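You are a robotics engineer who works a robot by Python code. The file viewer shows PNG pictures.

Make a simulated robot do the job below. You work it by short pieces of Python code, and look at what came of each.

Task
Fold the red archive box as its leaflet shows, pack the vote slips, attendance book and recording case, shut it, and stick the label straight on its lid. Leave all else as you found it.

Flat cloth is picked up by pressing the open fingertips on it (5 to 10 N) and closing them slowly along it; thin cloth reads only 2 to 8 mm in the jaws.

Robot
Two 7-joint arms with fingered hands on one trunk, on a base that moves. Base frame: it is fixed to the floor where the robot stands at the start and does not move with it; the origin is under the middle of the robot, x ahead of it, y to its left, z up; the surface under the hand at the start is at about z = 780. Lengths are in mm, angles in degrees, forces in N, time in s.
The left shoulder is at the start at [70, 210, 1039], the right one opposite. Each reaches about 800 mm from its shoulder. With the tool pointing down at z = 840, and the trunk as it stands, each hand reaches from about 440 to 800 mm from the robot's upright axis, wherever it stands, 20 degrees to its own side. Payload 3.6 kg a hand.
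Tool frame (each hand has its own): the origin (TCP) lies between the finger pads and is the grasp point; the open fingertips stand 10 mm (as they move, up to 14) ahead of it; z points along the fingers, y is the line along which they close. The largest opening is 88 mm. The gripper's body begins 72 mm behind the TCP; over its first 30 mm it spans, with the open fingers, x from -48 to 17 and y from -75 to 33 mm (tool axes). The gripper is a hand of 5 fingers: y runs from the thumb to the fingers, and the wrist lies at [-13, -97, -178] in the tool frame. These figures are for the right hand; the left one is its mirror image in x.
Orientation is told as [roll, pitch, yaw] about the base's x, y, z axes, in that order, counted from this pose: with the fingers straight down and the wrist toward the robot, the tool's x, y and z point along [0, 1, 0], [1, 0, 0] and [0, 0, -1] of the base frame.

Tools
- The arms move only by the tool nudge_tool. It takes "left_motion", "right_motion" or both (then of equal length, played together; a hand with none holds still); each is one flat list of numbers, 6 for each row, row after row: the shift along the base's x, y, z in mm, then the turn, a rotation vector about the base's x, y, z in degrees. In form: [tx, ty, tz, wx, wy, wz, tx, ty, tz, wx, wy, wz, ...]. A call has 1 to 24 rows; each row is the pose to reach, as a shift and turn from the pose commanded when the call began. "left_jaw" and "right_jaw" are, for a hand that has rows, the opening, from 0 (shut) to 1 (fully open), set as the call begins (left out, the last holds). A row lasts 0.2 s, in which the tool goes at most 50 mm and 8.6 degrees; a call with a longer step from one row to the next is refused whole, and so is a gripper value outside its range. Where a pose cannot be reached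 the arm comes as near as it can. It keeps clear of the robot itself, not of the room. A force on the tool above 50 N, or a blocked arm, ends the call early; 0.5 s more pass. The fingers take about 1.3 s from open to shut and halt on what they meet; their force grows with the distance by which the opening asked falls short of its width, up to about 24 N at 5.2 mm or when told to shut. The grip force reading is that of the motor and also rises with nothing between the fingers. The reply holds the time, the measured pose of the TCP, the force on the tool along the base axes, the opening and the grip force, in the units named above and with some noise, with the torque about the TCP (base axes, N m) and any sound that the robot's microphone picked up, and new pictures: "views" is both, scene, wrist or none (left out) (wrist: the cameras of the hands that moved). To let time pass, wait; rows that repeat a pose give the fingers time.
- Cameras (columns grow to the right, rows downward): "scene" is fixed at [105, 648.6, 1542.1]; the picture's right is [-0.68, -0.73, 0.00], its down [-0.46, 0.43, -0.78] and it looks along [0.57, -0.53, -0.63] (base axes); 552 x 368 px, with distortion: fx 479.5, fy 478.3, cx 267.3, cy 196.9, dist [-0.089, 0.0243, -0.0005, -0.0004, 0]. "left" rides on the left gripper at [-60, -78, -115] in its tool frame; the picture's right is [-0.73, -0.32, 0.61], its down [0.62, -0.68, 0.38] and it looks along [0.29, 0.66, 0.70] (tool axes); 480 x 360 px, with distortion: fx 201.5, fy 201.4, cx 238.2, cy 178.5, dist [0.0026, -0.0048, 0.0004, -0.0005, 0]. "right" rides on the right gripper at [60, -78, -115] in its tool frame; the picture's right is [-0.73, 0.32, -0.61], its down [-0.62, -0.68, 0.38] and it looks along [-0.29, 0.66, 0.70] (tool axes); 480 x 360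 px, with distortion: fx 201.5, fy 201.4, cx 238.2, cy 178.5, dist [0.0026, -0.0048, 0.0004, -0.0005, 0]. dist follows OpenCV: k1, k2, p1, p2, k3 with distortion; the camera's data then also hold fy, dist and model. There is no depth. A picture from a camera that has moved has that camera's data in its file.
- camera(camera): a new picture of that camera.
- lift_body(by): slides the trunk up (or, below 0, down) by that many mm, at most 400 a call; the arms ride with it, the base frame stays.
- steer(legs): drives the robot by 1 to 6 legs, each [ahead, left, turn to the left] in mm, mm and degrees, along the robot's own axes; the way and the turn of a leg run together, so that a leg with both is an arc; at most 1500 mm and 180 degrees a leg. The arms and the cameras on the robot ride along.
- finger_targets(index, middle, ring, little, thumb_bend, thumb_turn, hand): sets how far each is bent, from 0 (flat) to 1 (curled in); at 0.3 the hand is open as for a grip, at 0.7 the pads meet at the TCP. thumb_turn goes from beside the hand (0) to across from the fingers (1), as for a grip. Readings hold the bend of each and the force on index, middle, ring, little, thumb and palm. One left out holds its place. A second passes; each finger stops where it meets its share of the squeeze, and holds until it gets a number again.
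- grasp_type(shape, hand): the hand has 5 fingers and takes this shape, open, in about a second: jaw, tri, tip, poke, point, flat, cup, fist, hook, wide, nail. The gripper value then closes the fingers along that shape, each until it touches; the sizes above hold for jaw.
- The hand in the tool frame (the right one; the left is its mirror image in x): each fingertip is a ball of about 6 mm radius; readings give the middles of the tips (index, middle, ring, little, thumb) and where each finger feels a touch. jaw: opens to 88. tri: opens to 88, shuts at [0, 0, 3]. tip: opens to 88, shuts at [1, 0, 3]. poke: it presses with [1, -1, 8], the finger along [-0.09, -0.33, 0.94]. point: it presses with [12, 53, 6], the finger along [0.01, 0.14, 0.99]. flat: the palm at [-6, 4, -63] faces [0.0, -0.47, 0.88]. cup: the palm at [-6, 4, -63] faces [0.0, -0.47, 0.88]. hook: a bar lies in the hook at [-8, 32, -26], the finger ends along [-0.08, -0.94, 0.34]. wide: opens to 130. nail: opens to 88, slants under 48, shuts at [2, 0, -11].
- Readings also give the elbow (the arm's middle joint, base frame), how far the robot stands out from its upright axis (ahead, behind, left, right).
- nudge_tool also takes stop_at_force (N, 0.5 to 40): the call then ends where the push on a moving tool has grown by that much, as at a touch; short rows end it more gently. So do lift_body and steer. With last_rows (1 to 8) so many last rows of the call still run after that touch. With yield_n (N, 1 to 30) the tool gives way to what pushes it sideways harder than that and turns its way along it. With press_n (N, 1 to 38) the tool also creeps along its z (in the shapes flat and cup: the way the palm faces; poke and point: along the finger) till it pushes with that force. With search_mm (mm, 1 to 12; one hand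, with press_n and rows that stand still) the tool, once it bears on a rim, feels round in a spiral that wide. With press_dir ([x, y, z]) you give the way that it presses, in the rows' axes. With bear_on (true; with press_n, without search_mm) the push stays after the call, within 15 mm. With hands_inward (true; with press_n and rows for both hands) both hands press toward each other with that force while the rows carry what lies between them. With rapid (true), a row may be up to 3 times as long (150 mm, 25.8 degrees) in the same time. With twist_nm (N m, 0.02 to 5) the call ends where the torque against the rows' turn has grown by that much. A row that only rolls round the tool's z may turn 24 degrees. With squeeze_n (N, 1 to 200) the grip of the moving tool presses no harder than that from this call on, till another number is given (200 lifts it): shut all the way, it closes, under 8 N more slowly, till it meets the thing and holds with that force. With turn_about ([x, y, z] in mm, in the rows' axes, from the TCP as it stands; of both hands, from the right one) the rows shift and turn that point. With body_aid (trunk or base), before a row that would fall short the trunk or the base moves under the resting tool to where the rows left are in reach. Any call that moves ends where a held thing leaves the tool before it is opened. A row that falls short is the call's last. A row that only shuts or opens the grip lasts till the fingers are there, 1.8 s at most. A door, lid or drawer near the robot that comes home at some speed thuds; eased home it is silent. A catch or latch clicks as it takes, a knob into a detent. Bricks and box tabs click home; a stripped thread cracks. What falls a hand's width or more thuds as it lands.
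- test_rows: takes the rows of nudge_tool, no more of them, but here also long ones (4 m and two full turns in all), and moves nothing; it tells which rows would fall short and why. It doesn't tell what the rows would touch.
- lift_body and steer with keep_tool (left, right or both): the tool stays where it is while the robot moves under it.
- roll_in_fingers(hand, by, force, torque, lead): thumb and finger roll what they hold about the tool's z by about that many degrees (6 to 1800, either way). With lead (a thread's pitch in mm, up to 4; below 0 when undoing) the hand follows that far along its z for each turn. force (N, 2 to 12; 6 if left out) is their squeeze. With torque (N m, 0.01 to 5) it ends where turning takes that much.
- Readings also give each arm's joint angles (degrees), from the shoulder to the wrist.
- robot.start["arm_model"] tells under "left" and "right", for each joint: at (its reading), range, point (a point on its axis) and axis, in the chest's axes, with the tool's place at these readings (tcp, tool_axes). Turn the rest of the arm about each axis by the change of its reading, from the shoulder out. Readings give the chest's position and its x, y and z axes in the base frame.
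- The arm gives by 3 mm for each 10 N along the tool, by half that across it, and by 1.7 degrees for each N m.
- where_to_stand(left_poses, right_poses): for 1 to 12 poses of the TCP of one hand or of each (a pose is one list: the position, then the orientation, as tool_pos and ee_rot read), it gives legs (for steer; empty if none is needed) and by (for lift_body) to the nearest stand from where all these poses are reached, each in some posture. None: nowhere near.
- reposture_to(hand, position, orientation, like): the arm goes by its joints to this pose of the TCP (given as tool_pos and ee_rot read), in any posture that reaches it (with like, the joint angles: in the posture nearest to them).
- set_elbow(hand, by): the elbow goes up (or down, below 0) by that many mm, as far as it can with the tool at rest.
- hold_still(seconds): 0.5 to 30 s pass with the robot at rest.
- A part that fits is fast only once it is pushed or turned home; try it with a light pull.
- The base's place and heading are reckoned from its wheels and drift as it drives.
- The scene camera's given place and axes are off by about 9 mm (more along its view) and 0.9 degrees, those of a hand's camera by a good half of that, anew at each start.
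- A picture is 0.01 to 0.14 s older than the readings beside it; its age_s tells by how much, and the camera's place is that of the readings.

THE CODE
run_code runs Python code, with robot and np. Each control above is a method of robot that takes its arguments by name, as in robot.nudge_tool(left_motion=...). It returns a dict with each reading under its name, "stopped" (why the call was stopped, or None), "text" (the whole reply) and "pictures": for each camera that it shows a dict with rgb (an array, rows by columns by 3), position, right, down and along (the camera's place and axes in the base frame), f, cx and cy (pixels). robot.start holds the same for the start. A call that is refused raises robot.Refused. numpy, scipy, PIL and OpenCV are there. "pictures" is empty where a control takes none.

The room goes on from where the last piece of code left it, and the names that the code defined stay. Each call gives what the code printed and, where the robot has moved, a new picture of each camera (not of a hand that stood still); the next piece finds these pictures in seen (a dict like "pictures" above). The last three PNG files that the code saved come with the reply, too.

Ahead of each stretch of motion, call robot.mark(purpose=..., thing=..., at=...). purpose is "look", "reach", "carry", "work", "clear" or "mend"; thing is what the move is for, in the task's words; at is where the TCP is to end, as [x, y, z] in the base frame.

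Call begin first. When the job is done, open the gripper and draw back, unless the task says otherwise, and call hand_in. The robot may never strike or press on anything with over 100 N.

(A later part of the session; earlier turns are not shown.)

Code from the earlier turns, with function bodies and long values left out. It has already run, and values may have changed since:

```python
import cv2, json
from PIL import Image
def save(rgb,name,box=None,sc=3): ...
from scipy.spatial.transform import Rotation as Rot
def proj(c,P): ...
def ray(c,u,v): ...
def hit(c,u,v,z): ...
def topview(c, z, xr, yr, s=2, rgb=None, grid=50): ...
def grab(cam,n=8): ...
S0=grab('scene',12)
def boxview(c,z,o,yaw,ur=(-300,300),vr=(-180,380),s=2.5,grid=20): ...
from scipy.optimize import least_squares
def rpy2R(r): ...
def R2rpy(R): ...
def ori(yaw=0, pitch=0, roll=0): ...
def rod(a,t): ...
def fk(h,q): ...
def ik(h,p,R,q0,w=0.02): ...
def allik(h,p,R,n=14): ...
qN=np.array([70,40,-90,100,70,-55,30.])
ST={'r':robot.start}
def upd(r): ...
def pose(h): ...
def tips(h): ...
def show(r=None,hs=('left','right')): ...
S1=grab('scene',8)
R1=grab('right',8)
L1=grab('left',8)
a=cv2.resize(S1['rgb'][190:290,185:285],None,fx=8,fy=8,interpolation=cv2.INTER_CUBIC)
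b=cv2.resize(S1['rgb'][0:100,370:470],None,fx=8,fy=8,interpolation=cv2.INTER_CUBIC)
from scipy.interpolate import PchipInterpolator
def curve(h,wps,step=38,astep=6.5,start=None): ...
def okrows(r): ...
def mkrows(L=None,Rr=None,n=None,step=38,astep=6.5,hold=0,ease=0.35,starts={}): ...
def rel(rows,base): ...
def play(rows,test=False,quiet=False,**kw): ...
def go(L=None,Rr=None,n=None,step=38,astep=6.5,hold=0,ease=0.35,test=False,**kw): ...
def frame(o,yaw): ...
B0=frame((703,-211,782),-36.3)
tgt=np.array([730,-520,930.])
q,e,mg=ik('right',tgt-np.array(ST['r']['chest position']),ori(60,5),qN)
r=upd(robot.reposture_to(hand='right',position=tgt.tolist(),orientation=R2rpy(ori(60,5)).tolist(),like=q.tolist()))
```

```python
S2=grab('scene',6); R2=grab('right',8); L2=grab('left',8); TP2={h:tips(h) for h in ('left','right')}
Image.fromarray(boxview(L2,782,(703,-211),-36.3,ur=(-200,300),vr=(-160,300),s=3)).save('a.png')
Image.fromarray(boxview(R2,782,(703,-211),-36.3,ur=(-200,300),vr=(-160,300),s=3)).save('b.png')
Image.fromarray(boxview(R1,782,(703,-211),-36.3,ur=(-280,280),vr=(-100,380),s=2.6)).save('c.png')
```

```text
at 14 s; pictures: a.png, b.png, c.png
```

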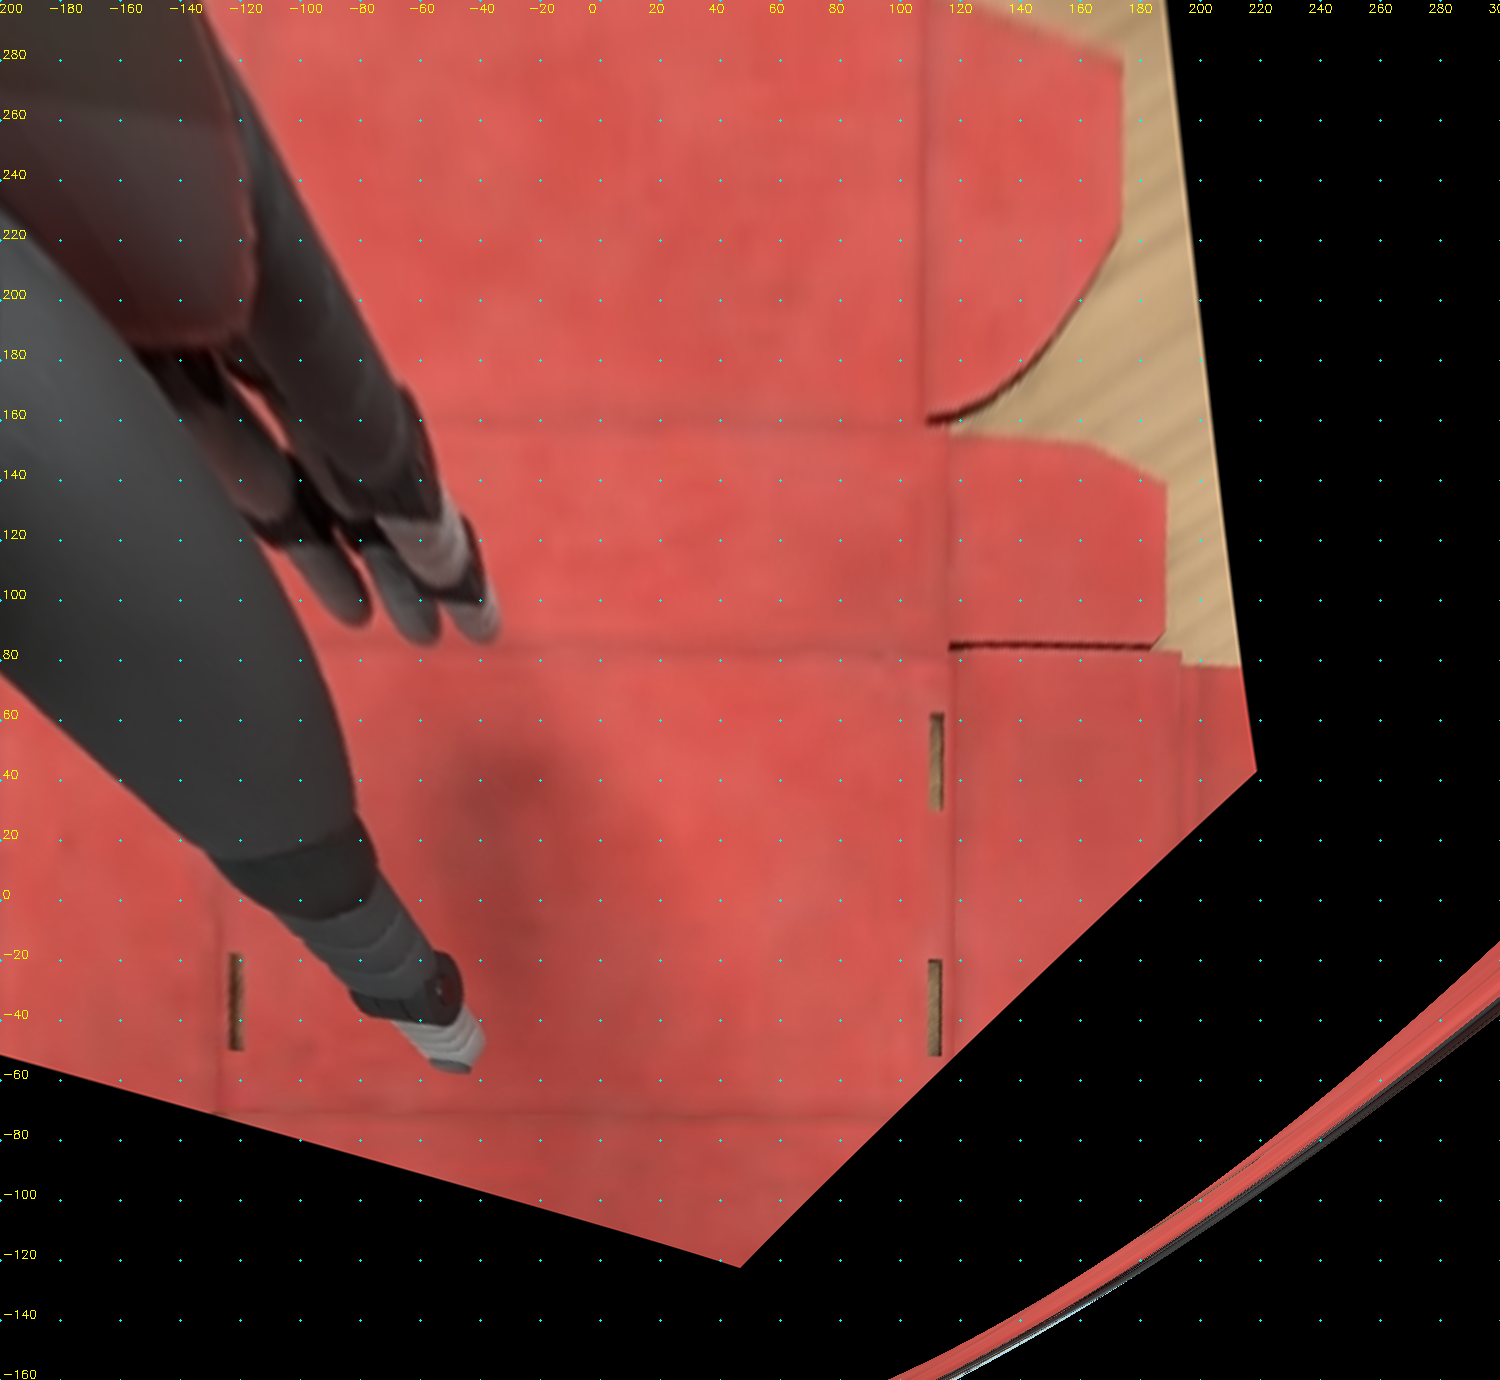

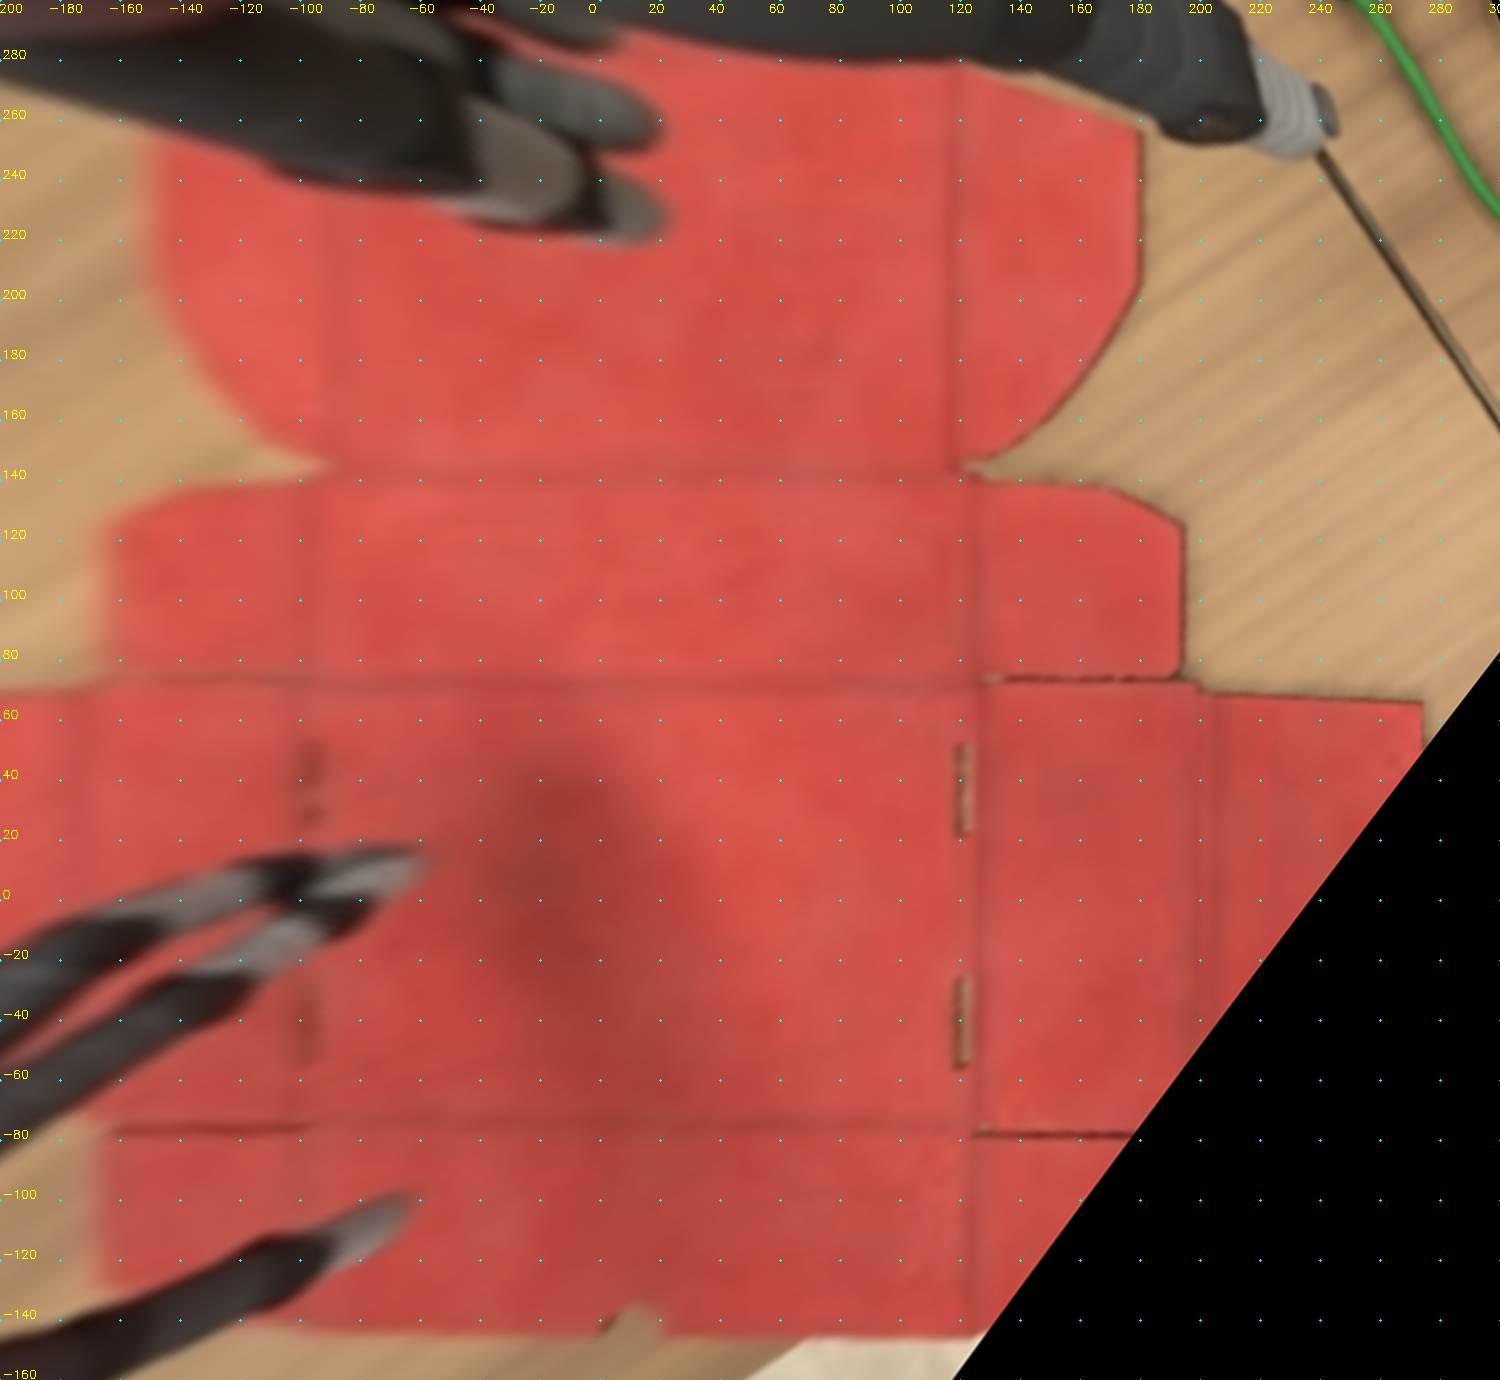

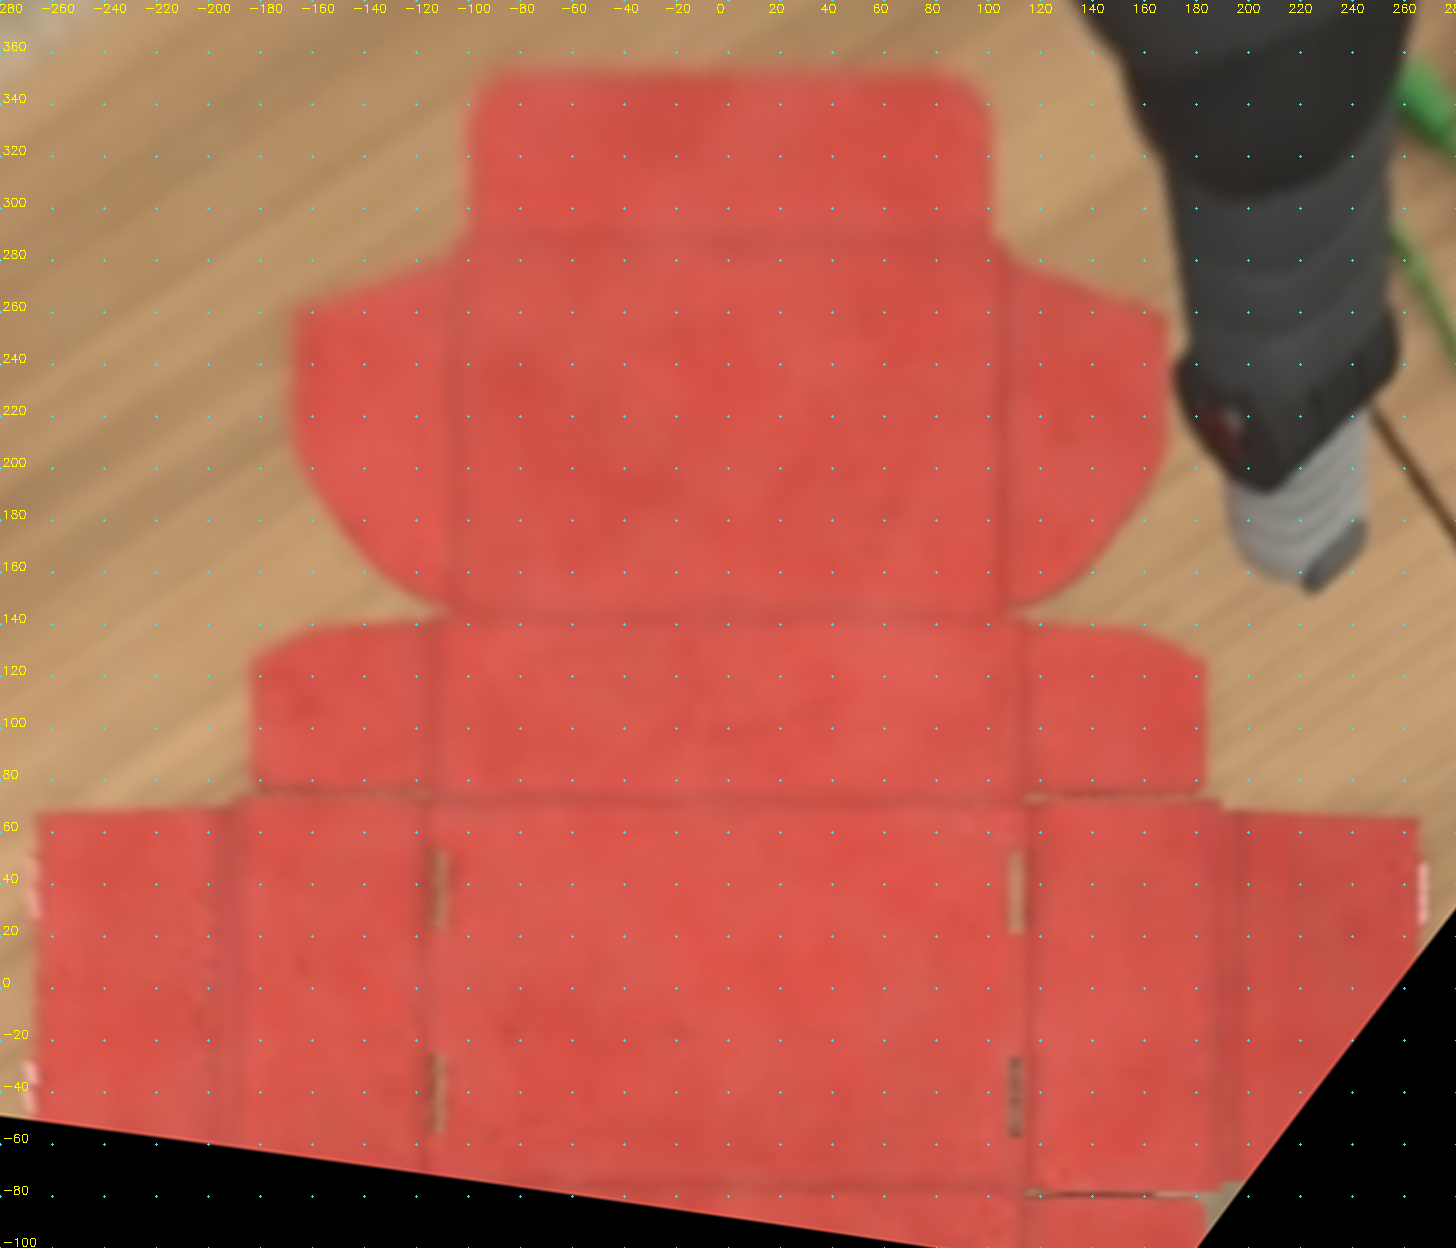

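```python
def corr(c,d):
    A=np.stack([c['right'],c['down'],c['along']],1).astype(float)
    U_,_,Vt=np.linalg.svd(A); A=U_@Vt
    A2=A@Rot.from_rotvec(d[3:],degrees=True).as_matrix()
    o=dict(c); o['position']=np.asarray(c['position'])+A@d[:3]; o['right'],o['down'],o['along']=A2.T; return o
OBS=[]
def addbv(cam,c,o,u0,v1,s,items):
    F=frame((o[0],o[1],782),-36.3)
    for k,(px,py) in items.items(): OBS.append((cam,c,k,proj(c,F(u0+px/s,v1-py/s))[0]))
addbv('left',L2,(703,-211),-200,300,3,{'sRB':(936,761),'sRF':(934,1007),'sLF':(236,1002),'eRB':(1167,484),'oRB':(1182,651),'dR':(1122,65),'hR':(926,423)})
addbv('right',R2,(703,-211),-200,300,3,{'sRB':(963,787),'sRF':(962,1023),'eRB':(1185,525),'oRB':(1199,681),'dR':(1142,132),'iRB':(1423,702),'sLB':(310,785),'sLF':(305,1022),'hR':(952,468)})
addbv('right',R1,(703,-211),-280,380,2.6,{'sRB':(1016,892),'sRF':(1015,1097),'sLB':(440,892),'sLF':(437,1094),'eRB':(1207,661),'eLB':(251,660),'oRB':(1220,799),'iRB':(1420,818),'iLB':(36,814),'dR':(1168,316),'dL':(292,310)})
addbv('scene',S0,(708,-212),-300,380,2.5,{'sLB':(465,857),'sLF':(465,1056),'sRB':(1027,855),'sRF':(1027,1058),'iLB':(77,779),'iLF':(73,1133),'iRB':(1424,781),'iRF':(1422,1130),'eLB':(279,635),'eLF':(280,1288),'eRF':(1216,1280),'dL':(318,297)})
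for k,(px,py) in {'iLB':(932,352),'iLF':(797,537),'eLF':(845,694),'sLF':(1028,647)}.items(): OBS.append(('left',L1,k,proj(L1,(1150-py/1.6,550-px/1.6,782))[0]))
def mark_pts(c,P,name,box=None,sc=4):
    box=box or (0,0,c['rgb'].shape[1],c['rgb'].shape[0])
    im=cv2.resize(c['rgb'][box[1]:box[3],box[0]:box[2]],None,fx=sc,fy=sc,interpolation=cv2.INTER_CUBIC)
    for u,v in proj(c,P): cv2.drawMarker(im,(int((u+.5-box[0])*sc),int((v+.5-box[1])*sc)),(0,255,0),cv2.MARKER_CROSS,8,1)
    if name: Image.fromarray(im).save(name)
    return im
mark_pts(L2,TP2['left'],'a.png',(160,130,300,320),6)
mark_pts(R2,np.vstack([TP2['left'],TP2['right']]),'b.png',(110,0,290,310),4)
mark_pts(S2,np.vstack([TP2['left'],TP2['right']]),'c.png',(320,40,460,160),8)
print(proj(L2,TP2['left']),proj(R2,TP2['left']),proj(R2,TP2['right']),proj(S2,TP2['right']))
```

```text
[[228.70548731 171.11042175]
 [218.66685603 179.84551955]
 [206.09917762 187.68978478]
 [184.06835963 191.1566529 ]
 [270.34948785 287.82476777]] [[184.42657611  75.19978029]
 [188.67978528  74.73825402]
 [193.34387429  71.99982847]
 [200.45632247  63.79536423]
 [143.00231016  28.23766796]] [[249.65708341 170.36995392]
 [259.21940316 180.09659947]
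 [272.70526868 188.18636554]
 [295.94708335 191.4806437 ]
 [207.84759489 288.63229097]] [[404.4925362   91.17216386]
 [401.68976377  89.77279753]
 [400.01715418  86.31261108]
 [399.63520677  79.10036872]
 [434.20357637  89.75251765]]
at 14 s; pictures: a.png, b.png, c.png
```

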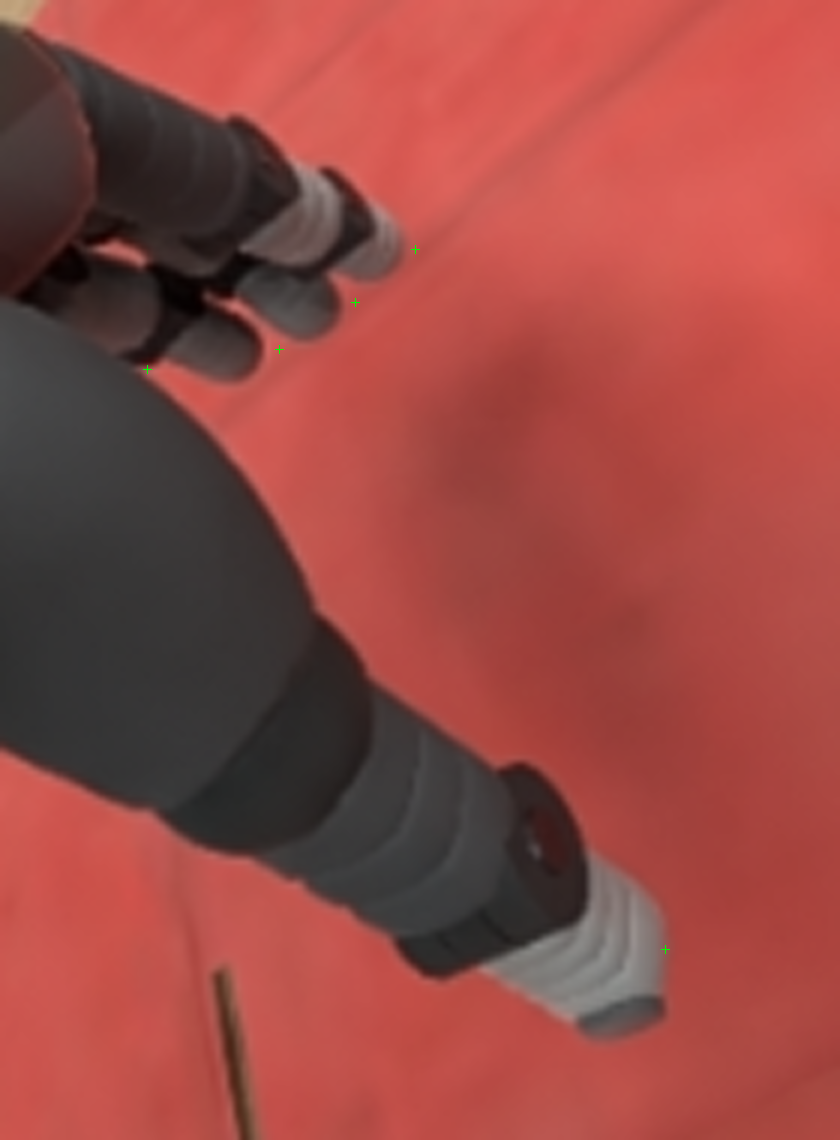

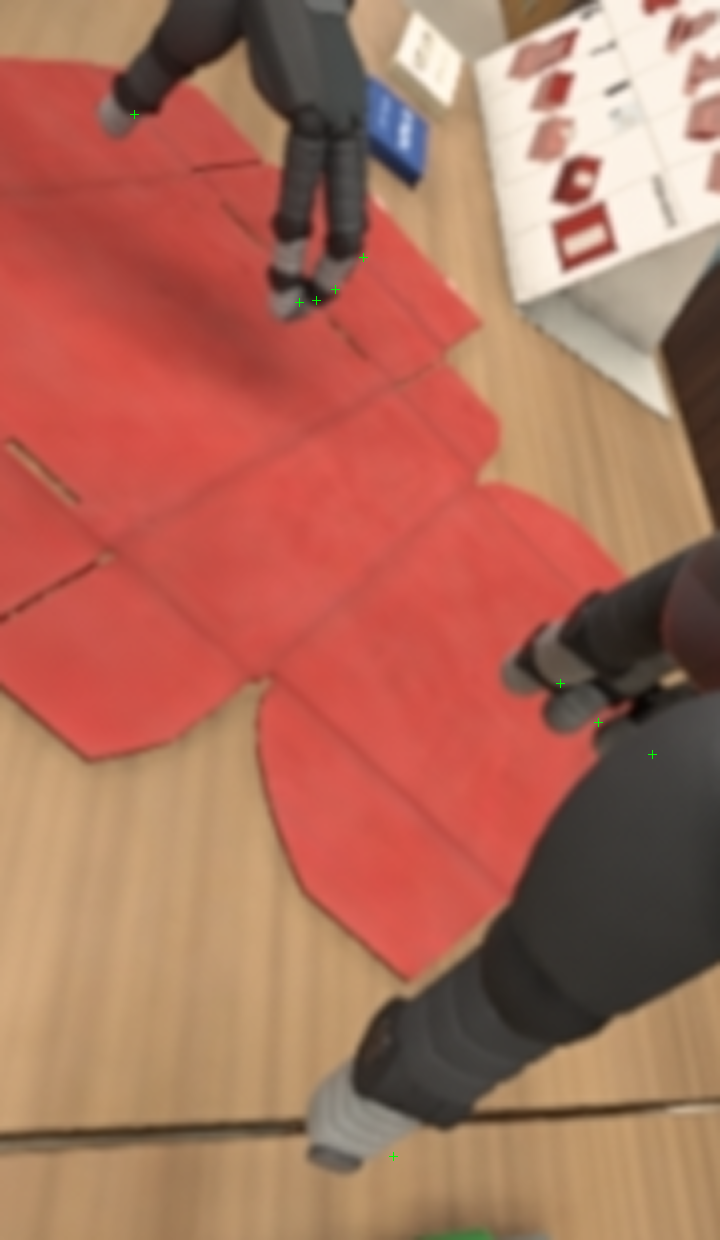

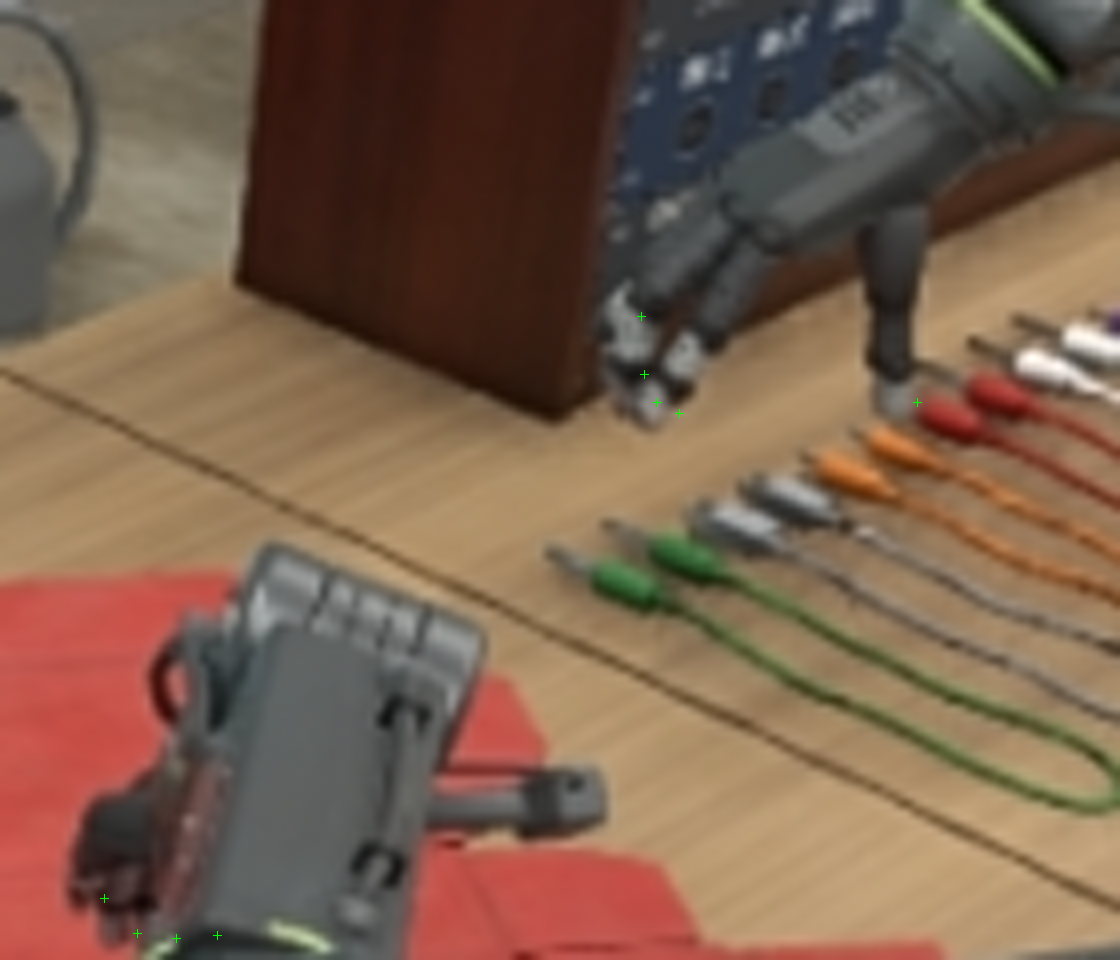

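```python
FIX=[('left',L2,TP2['left'][0],(221.3,171.2)),('left',L2,TP2['left'][1],(210.6,180.5)),('left',L2,TP2['left'][2],(197.8,187.8)),('left',L2,TP2['left'][4],(263.2,293.0)),
('right',R2,TP2['right'][0],(239.8,168.0)),('right',R2,TP2['right'][1],(251.0,176.8)),('right',R2,TP2['right'][4],(194.3,284.0)),
('right',R2,TP2['left'][4],(138.3,29.7)),('right',R2,TP2['left'][0],(181.0,76.0)),
('scene',S2,TP2['right'][4],(431.4,89.6)),('scene',S2,TP2['right'][0],(401.0,90.8)),
('scene',S1,None,None)]
FIX=FIX[:-1]
p,Rm=np.array([681.5,-341.0,1136.3]),rpy2R([-0.2,0,-0.2]); T1r=p+np.array([[5.1,48.5,1.8],[-0.3,-50.7,1.0]])@Rm.T
p,Rm=np.array([494.6,339.9,1036.5]),rpy2R([-0.3,0,-0.3]); T1l=p+np.array([[0.7,-49.7,0.7]])@Rm.T
FIX+=[('scene',S1,T1r[0],(388.6,34.9)),('scene',S1,T1r[1],(425.3,46.3)),('scene',S1,T1l[0],(263.8,272.8))]
D0=dict(s=(111,39),e=(183,126),o=(188,73.5),d=(168,260),h=(107,144),i=(265,67))
keys=list(D0)
def unpack(x):
    cc={'left':x[0:6],'right':x[6:12],'scene':x[12:18]}
    return cc,frame(x[18:21],x[21]),{k:x[22+2*i:24+2*i] for i,k in enumerate(keys)}
def res(x):
    cc,F,D=unpack(x); r=[]
    for cam,c,k,uv in OBS:
        u,v=D[k[0]]; u=u*(1 if k[1]=='R' else -1); v=v*(-1 if k[-1]=='F' else 1)
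        r+=list((proj(corr(c,cc[cam]),F(u,v))[0]-uv)/(0.5 if cam=='scene' else 0.7))
    for cam,c,P,uv in FIX: r+=list((proj(corr(c,cc[cam]),P)[0]-uv)/(0.6 if cam=='scene' else 1.2))
    r+=list(x[0:6]/[4,4,4,.5,.5,.5])+list(x[6:12]/[4,4,4,.5,.5,.5])+list(x[12:18]/[9,9,14,.9,.9,.9])+[(x[20]-782)/3]
    return np.array(r)
x0=np.r_[np.zeros(18),703,-211,782,-36.3,np.array([D0[k] for k in keys]).ravel()]
sol=least_squares(res,x0,loss='soft_l1'); CC,F,D=unpack(sol.x)
print({k:v.round(2) for k,v in CC.items()},sol.x[18:22].round(1),{k:v.round(1) for k,v in D.items()},np.sqrt(np.mean(sol.fun**2)),np.abs(sol.fun).max())
def cam(name,n=6): return corr(grab(name,n),CC[name])
Sc=corr(S0,CC['scene'])
Image.fromarray(topview(Sc,sol.x[20]-2,(450,1100),(-600,500),1.45)).save('a.png')
```

```text
{'left': array([ 3.49,  0.3 ,  2.29,  0.21,  1.01, -0.16]), 'right': array([ 8.05,  1.54, -2.84, -0.11,  0.14,  0.21]), 'scene': array([-2.72,  0.64,  0.5 ,  0.14,  0.35,  0.43])} [ 703.3 -214.5  782.3  -36.8] {'s': array([112.2,  39.8]), 'e': array([187.3, 130.5]), 'o': array([192.9,  76.9]), 'd': array([171.7, 264.9]), 'h': array([108.4, 149. ]), 'i': array([269.5,  70.1])} 0.5876628778834633 2.2453449862215775
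at 14 s; pictures: a.png
```

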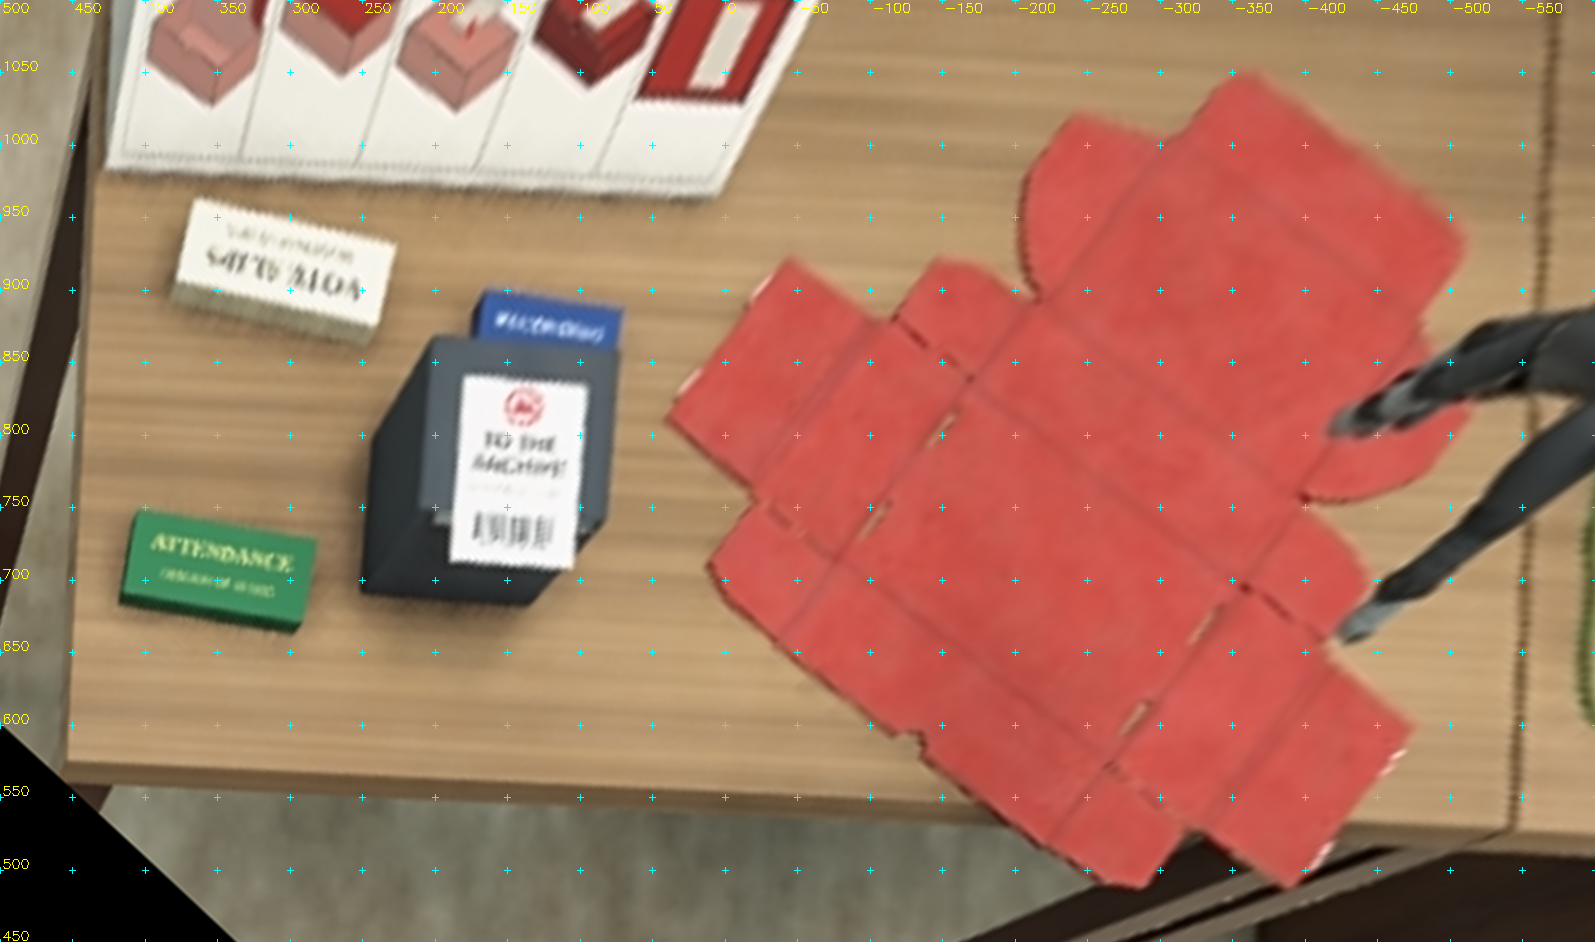

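```python
def dmove(h,d,n=1,rv=(0,0,0),hold=0,**kw):
    s=np.arange(1,n+1)[:,None]/n
    rows=s*np.r_[d,rv][None,:]
    return play({h:np.vstack([rows]+[rows[-1:]]*hold)},**kw)
p,Rm=pose('left')
dmove('left',(0,0,799-p[2]),n=2,quiet=True)
r=dmove('left',(0,0,-14),n=7,stop_at_force=5)
print(tips('left').round(1), r['left_torque'], r['left_bend'])
```

```text
t 16.6 stopped: stopped in row 7 (left hand): the force on the tool changed by as much as was asked; the commanded pose now lies on the row's line, as far along as the tool got
  left [702.8, -192.1, 792.2] [0.0, -0.4, -36.2] F [-0.2, 1.0, 1.6] w 87.4 ff [0.1, 1.5, 0.0, 0.1, 0.0, 0.0] q [58.0, 27.0, -80.0, 83.0, 46.0, -48.0, 27.0]
  > left joints allow a turn about the tool's z of: [80.0, -50.0]
  > stopped in row 7 (left hand): the force on the tool changed by as much as was asked; the commanded pose now lies on the row's line, as far along as the tool got
[[ 739.4 -224.8  790.8]
 [ 748.3 -214.8  789.8]
 [ 756.4 -203.7  793. ]
 [ 763.  -192.6  808.6]
 [ 663.1 -162.2  791.2]] [-0.01, -0.08, 0.0] [0.3, 0.3, 0.3, 0.3, 0.3, 0.97]
at 17 s; pictures: scene, left
```

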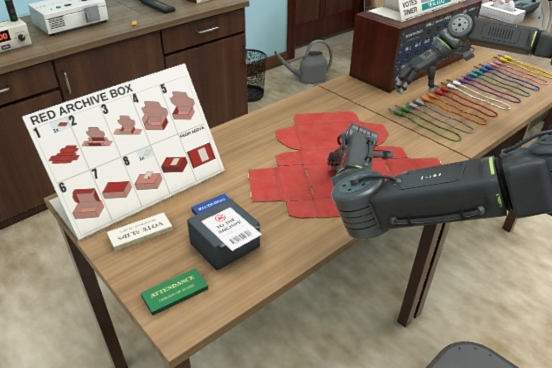

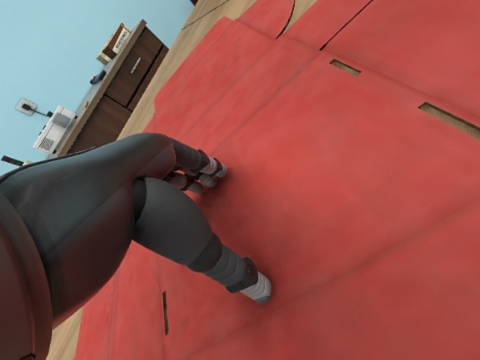

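```python
robot.mark(purpose='work',thing='slide the red archive box blank square to the table edge',at=[563,-203,790])
U0=np.array([np.sin(np.radians(-36.2)),-np.cos(np.radians(-36.2)),0])
r=dmove('left',(0,0,-3.5),n=2,rv=U0*0.5,hold=1)
print(tips('left').round(1), r['left_torque'], r['left_bend'])
```

```text
t 17.5 stopped: None
  left [702.8, -191.8, 791.9] [0.3, -1.0, -36.1] F [-3.1, 1.0, 6.9] w 88.2 ff [0.0, 7.4, 0.1, 0.1, 0.1, 0.0] q [58.0, 27.0, -79.0, 83.0, 45.0, -47.0, 27.0]
  > left joints allow a turn about the tool's z of: [80.0, -50.0]
[[ 739.4 -224.4  791. ]
 [ 748.5 -214.3  788.1]
 [ 756.4 -203.3  793.4]
 [ 762.8 -192.2  809. ]
 [ 663.1 -162.   790.3]] [-0.2, -0.31, -0.03] [0.3, 0.3, 0.3, 0.3, 0.3, 0.97]
at 18 s; pictures: scene
```

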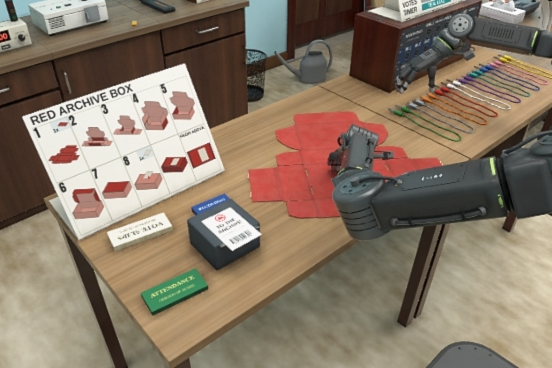

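```python
r=dmove('left',(0,0,0),n=2,rv=U0*2.6,hold=1,turn_about=[46,-22,-3])
print(tips('left').round(1), r['left_torque'], r['left_bend'])
```

```text
t 18.7 stopped: None
  left [701.8, -193.1, 790.6] [0.2, -2.4, -36.2] F [1.7, -1.6, 10.1] w 82.4 ff [0.0, 0.1, 0.1, 0.1, 11.1, 0.0] q [57.0, 27.0, -79.0, 84.0, 43.0, -46.0, 28.0]
  > left joints allow a turn about the tool's z of: [80.0, -120.0]
[[ 738.4 -225.8  790.9]
 [ 747.7 -215.4  789.2]
 [ 755.3 -204.7  793.3]
 [ 761.5 -193.3  808.9]
 [ 659.9 -161.7  788.1]] [0.37, 0.48, -0.05] [0.3, 0.3, 0.3, 0.3, 0.34, 0.98]
at 19 s; pictures: scene, left
```

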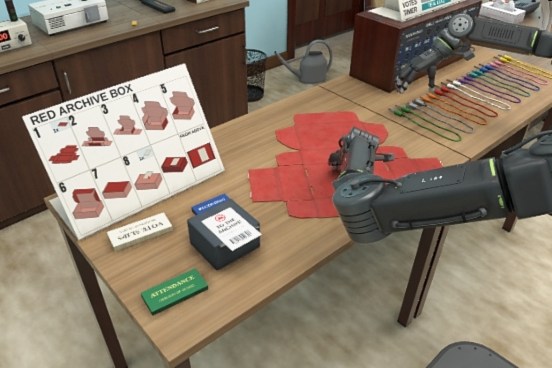

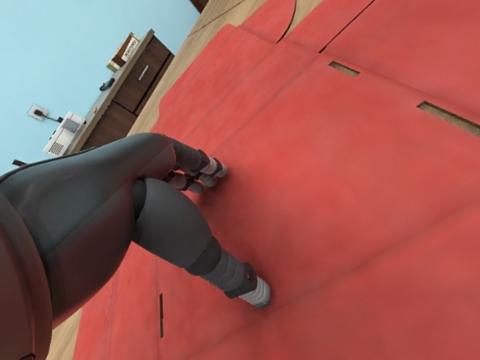

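```python
r=dmove('left',(0,0,0),n=1,rv=-U0*1.1,hold=2,turn_about=[-30,22,-3])
print(tips('left').round(1), r['left_torque'], r['left_bend'])
```

```text
t 19.4 stopped: None
  left [701.5, -193.2, 790.5] [0.3, -2.1, -36.4] F [-0.7, 1.7, 12.0] w 86.7 ff [0.1, 4.5, 0.0, 0.1, 6.6, 0.0] q [57.0, 27.0, -79.0, 84.0, 44.0, -46.0, 28.0]
  > left joints allow a turn about the tool's z of: [80.0, -120.0]
[[ 738.  -226.   790.6]
 [ 747.3 -215.6  788.9]
 [ 755.  -205.   793. ]
 [ 761.2 -193.7  808.6]
 [ 661.  -163.5  787.4]] [0.1, 0.02, -0.08] [0.3, 0.3, 0.3, 0.3, 0.31, 0.97]
at 19 s; pictures: scene, left
```

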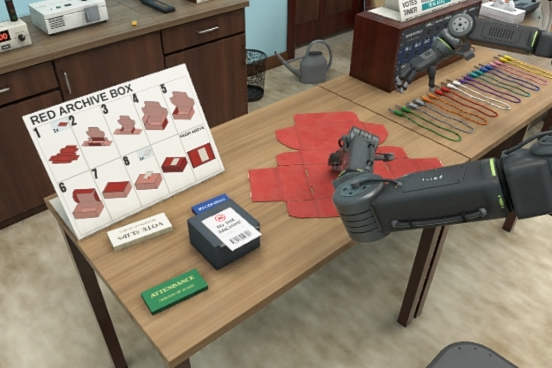

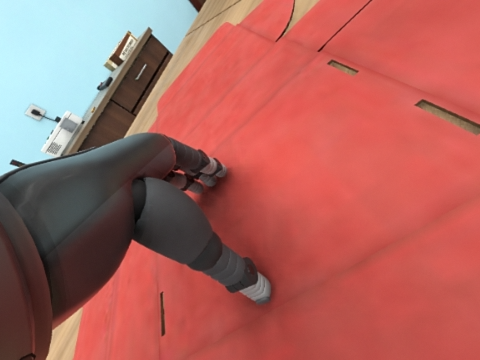

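```python
s=np.arange(1,15)/14; s=0.6*s+0.4*(0.5-0.5*np.cos(np.pi*s))
rows=np.zeros((14,6)); rows[:,0]=(563.6-701.5)*s**1.3; rows[:,1]=(-205.3+193.2)*s; rows[:,5]=34.1*(1-(1-s)**1.3)
play({'left':rows},test=True)
r=play({'left':rows},press_n=11,press_dir=[0,0,-1])
print(tips('left').round(1), r['left_torque'], r['left_bend'])
```

```text
14 rows; every row is in reach
left fingertips at the last pose, as now bent (base frame): [[613.0, -212.0, 785.0], [615.0, -198.0, 784.0], [615.0, -184.0, 787.0], [613.0, -171.0, 803.0], [514.0, -203.0, 782.0]]
t 22.9 stopped: None
  left [567.2, -205.5, 790.0] [0.1, -2.0, -1.9] F [3.7, -2.1, 11.9] w 82.7 ff [0.0, 4.1, 0.1, 0.1, 7.9, 0.1] q [65.0, 26.0, -104.0, 114.0, 19.0, -82.0, 100.0]
  > left joints allow a turn about the tool's z of: [80.0, 0.0]
[[ 615.8 -211.9  790. ]
 [ 619.7 -197.8  788.7]
 [ 618.  -184.9  792.3]
 [ 616.7 -172.1  807.9]
 [ 519.3 -207.4  787.4]] [0.0, 0.14, -0.01] [0.3, 0.28, 0.3, 0.3, 0.34, 1.0]
at 23 s; pictures: scene, left
```

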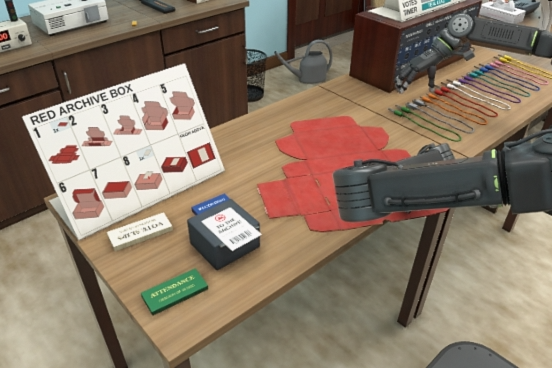

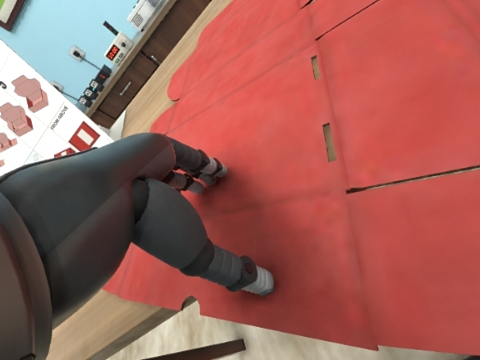

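```python
S3=cam('scene'); L3=cam('left'); R3=cam('right')
for c,nm in ((S3,'a.png'),(L3,'b.png'),(R3,'c.png')):
    im=topview(c,782.5,(420,1050),(-600,150),1.7)
    for t in tips('left')[[1,4]]: cv2.circle(im,(int((150-t[1])*1.7),int((1050-t[0])*1.7)),8,(0,255,0),2)
    Image.fromarray(im).save(nm)
```

```text
at 23 s; pictures: a.png, b.png, c.png
```

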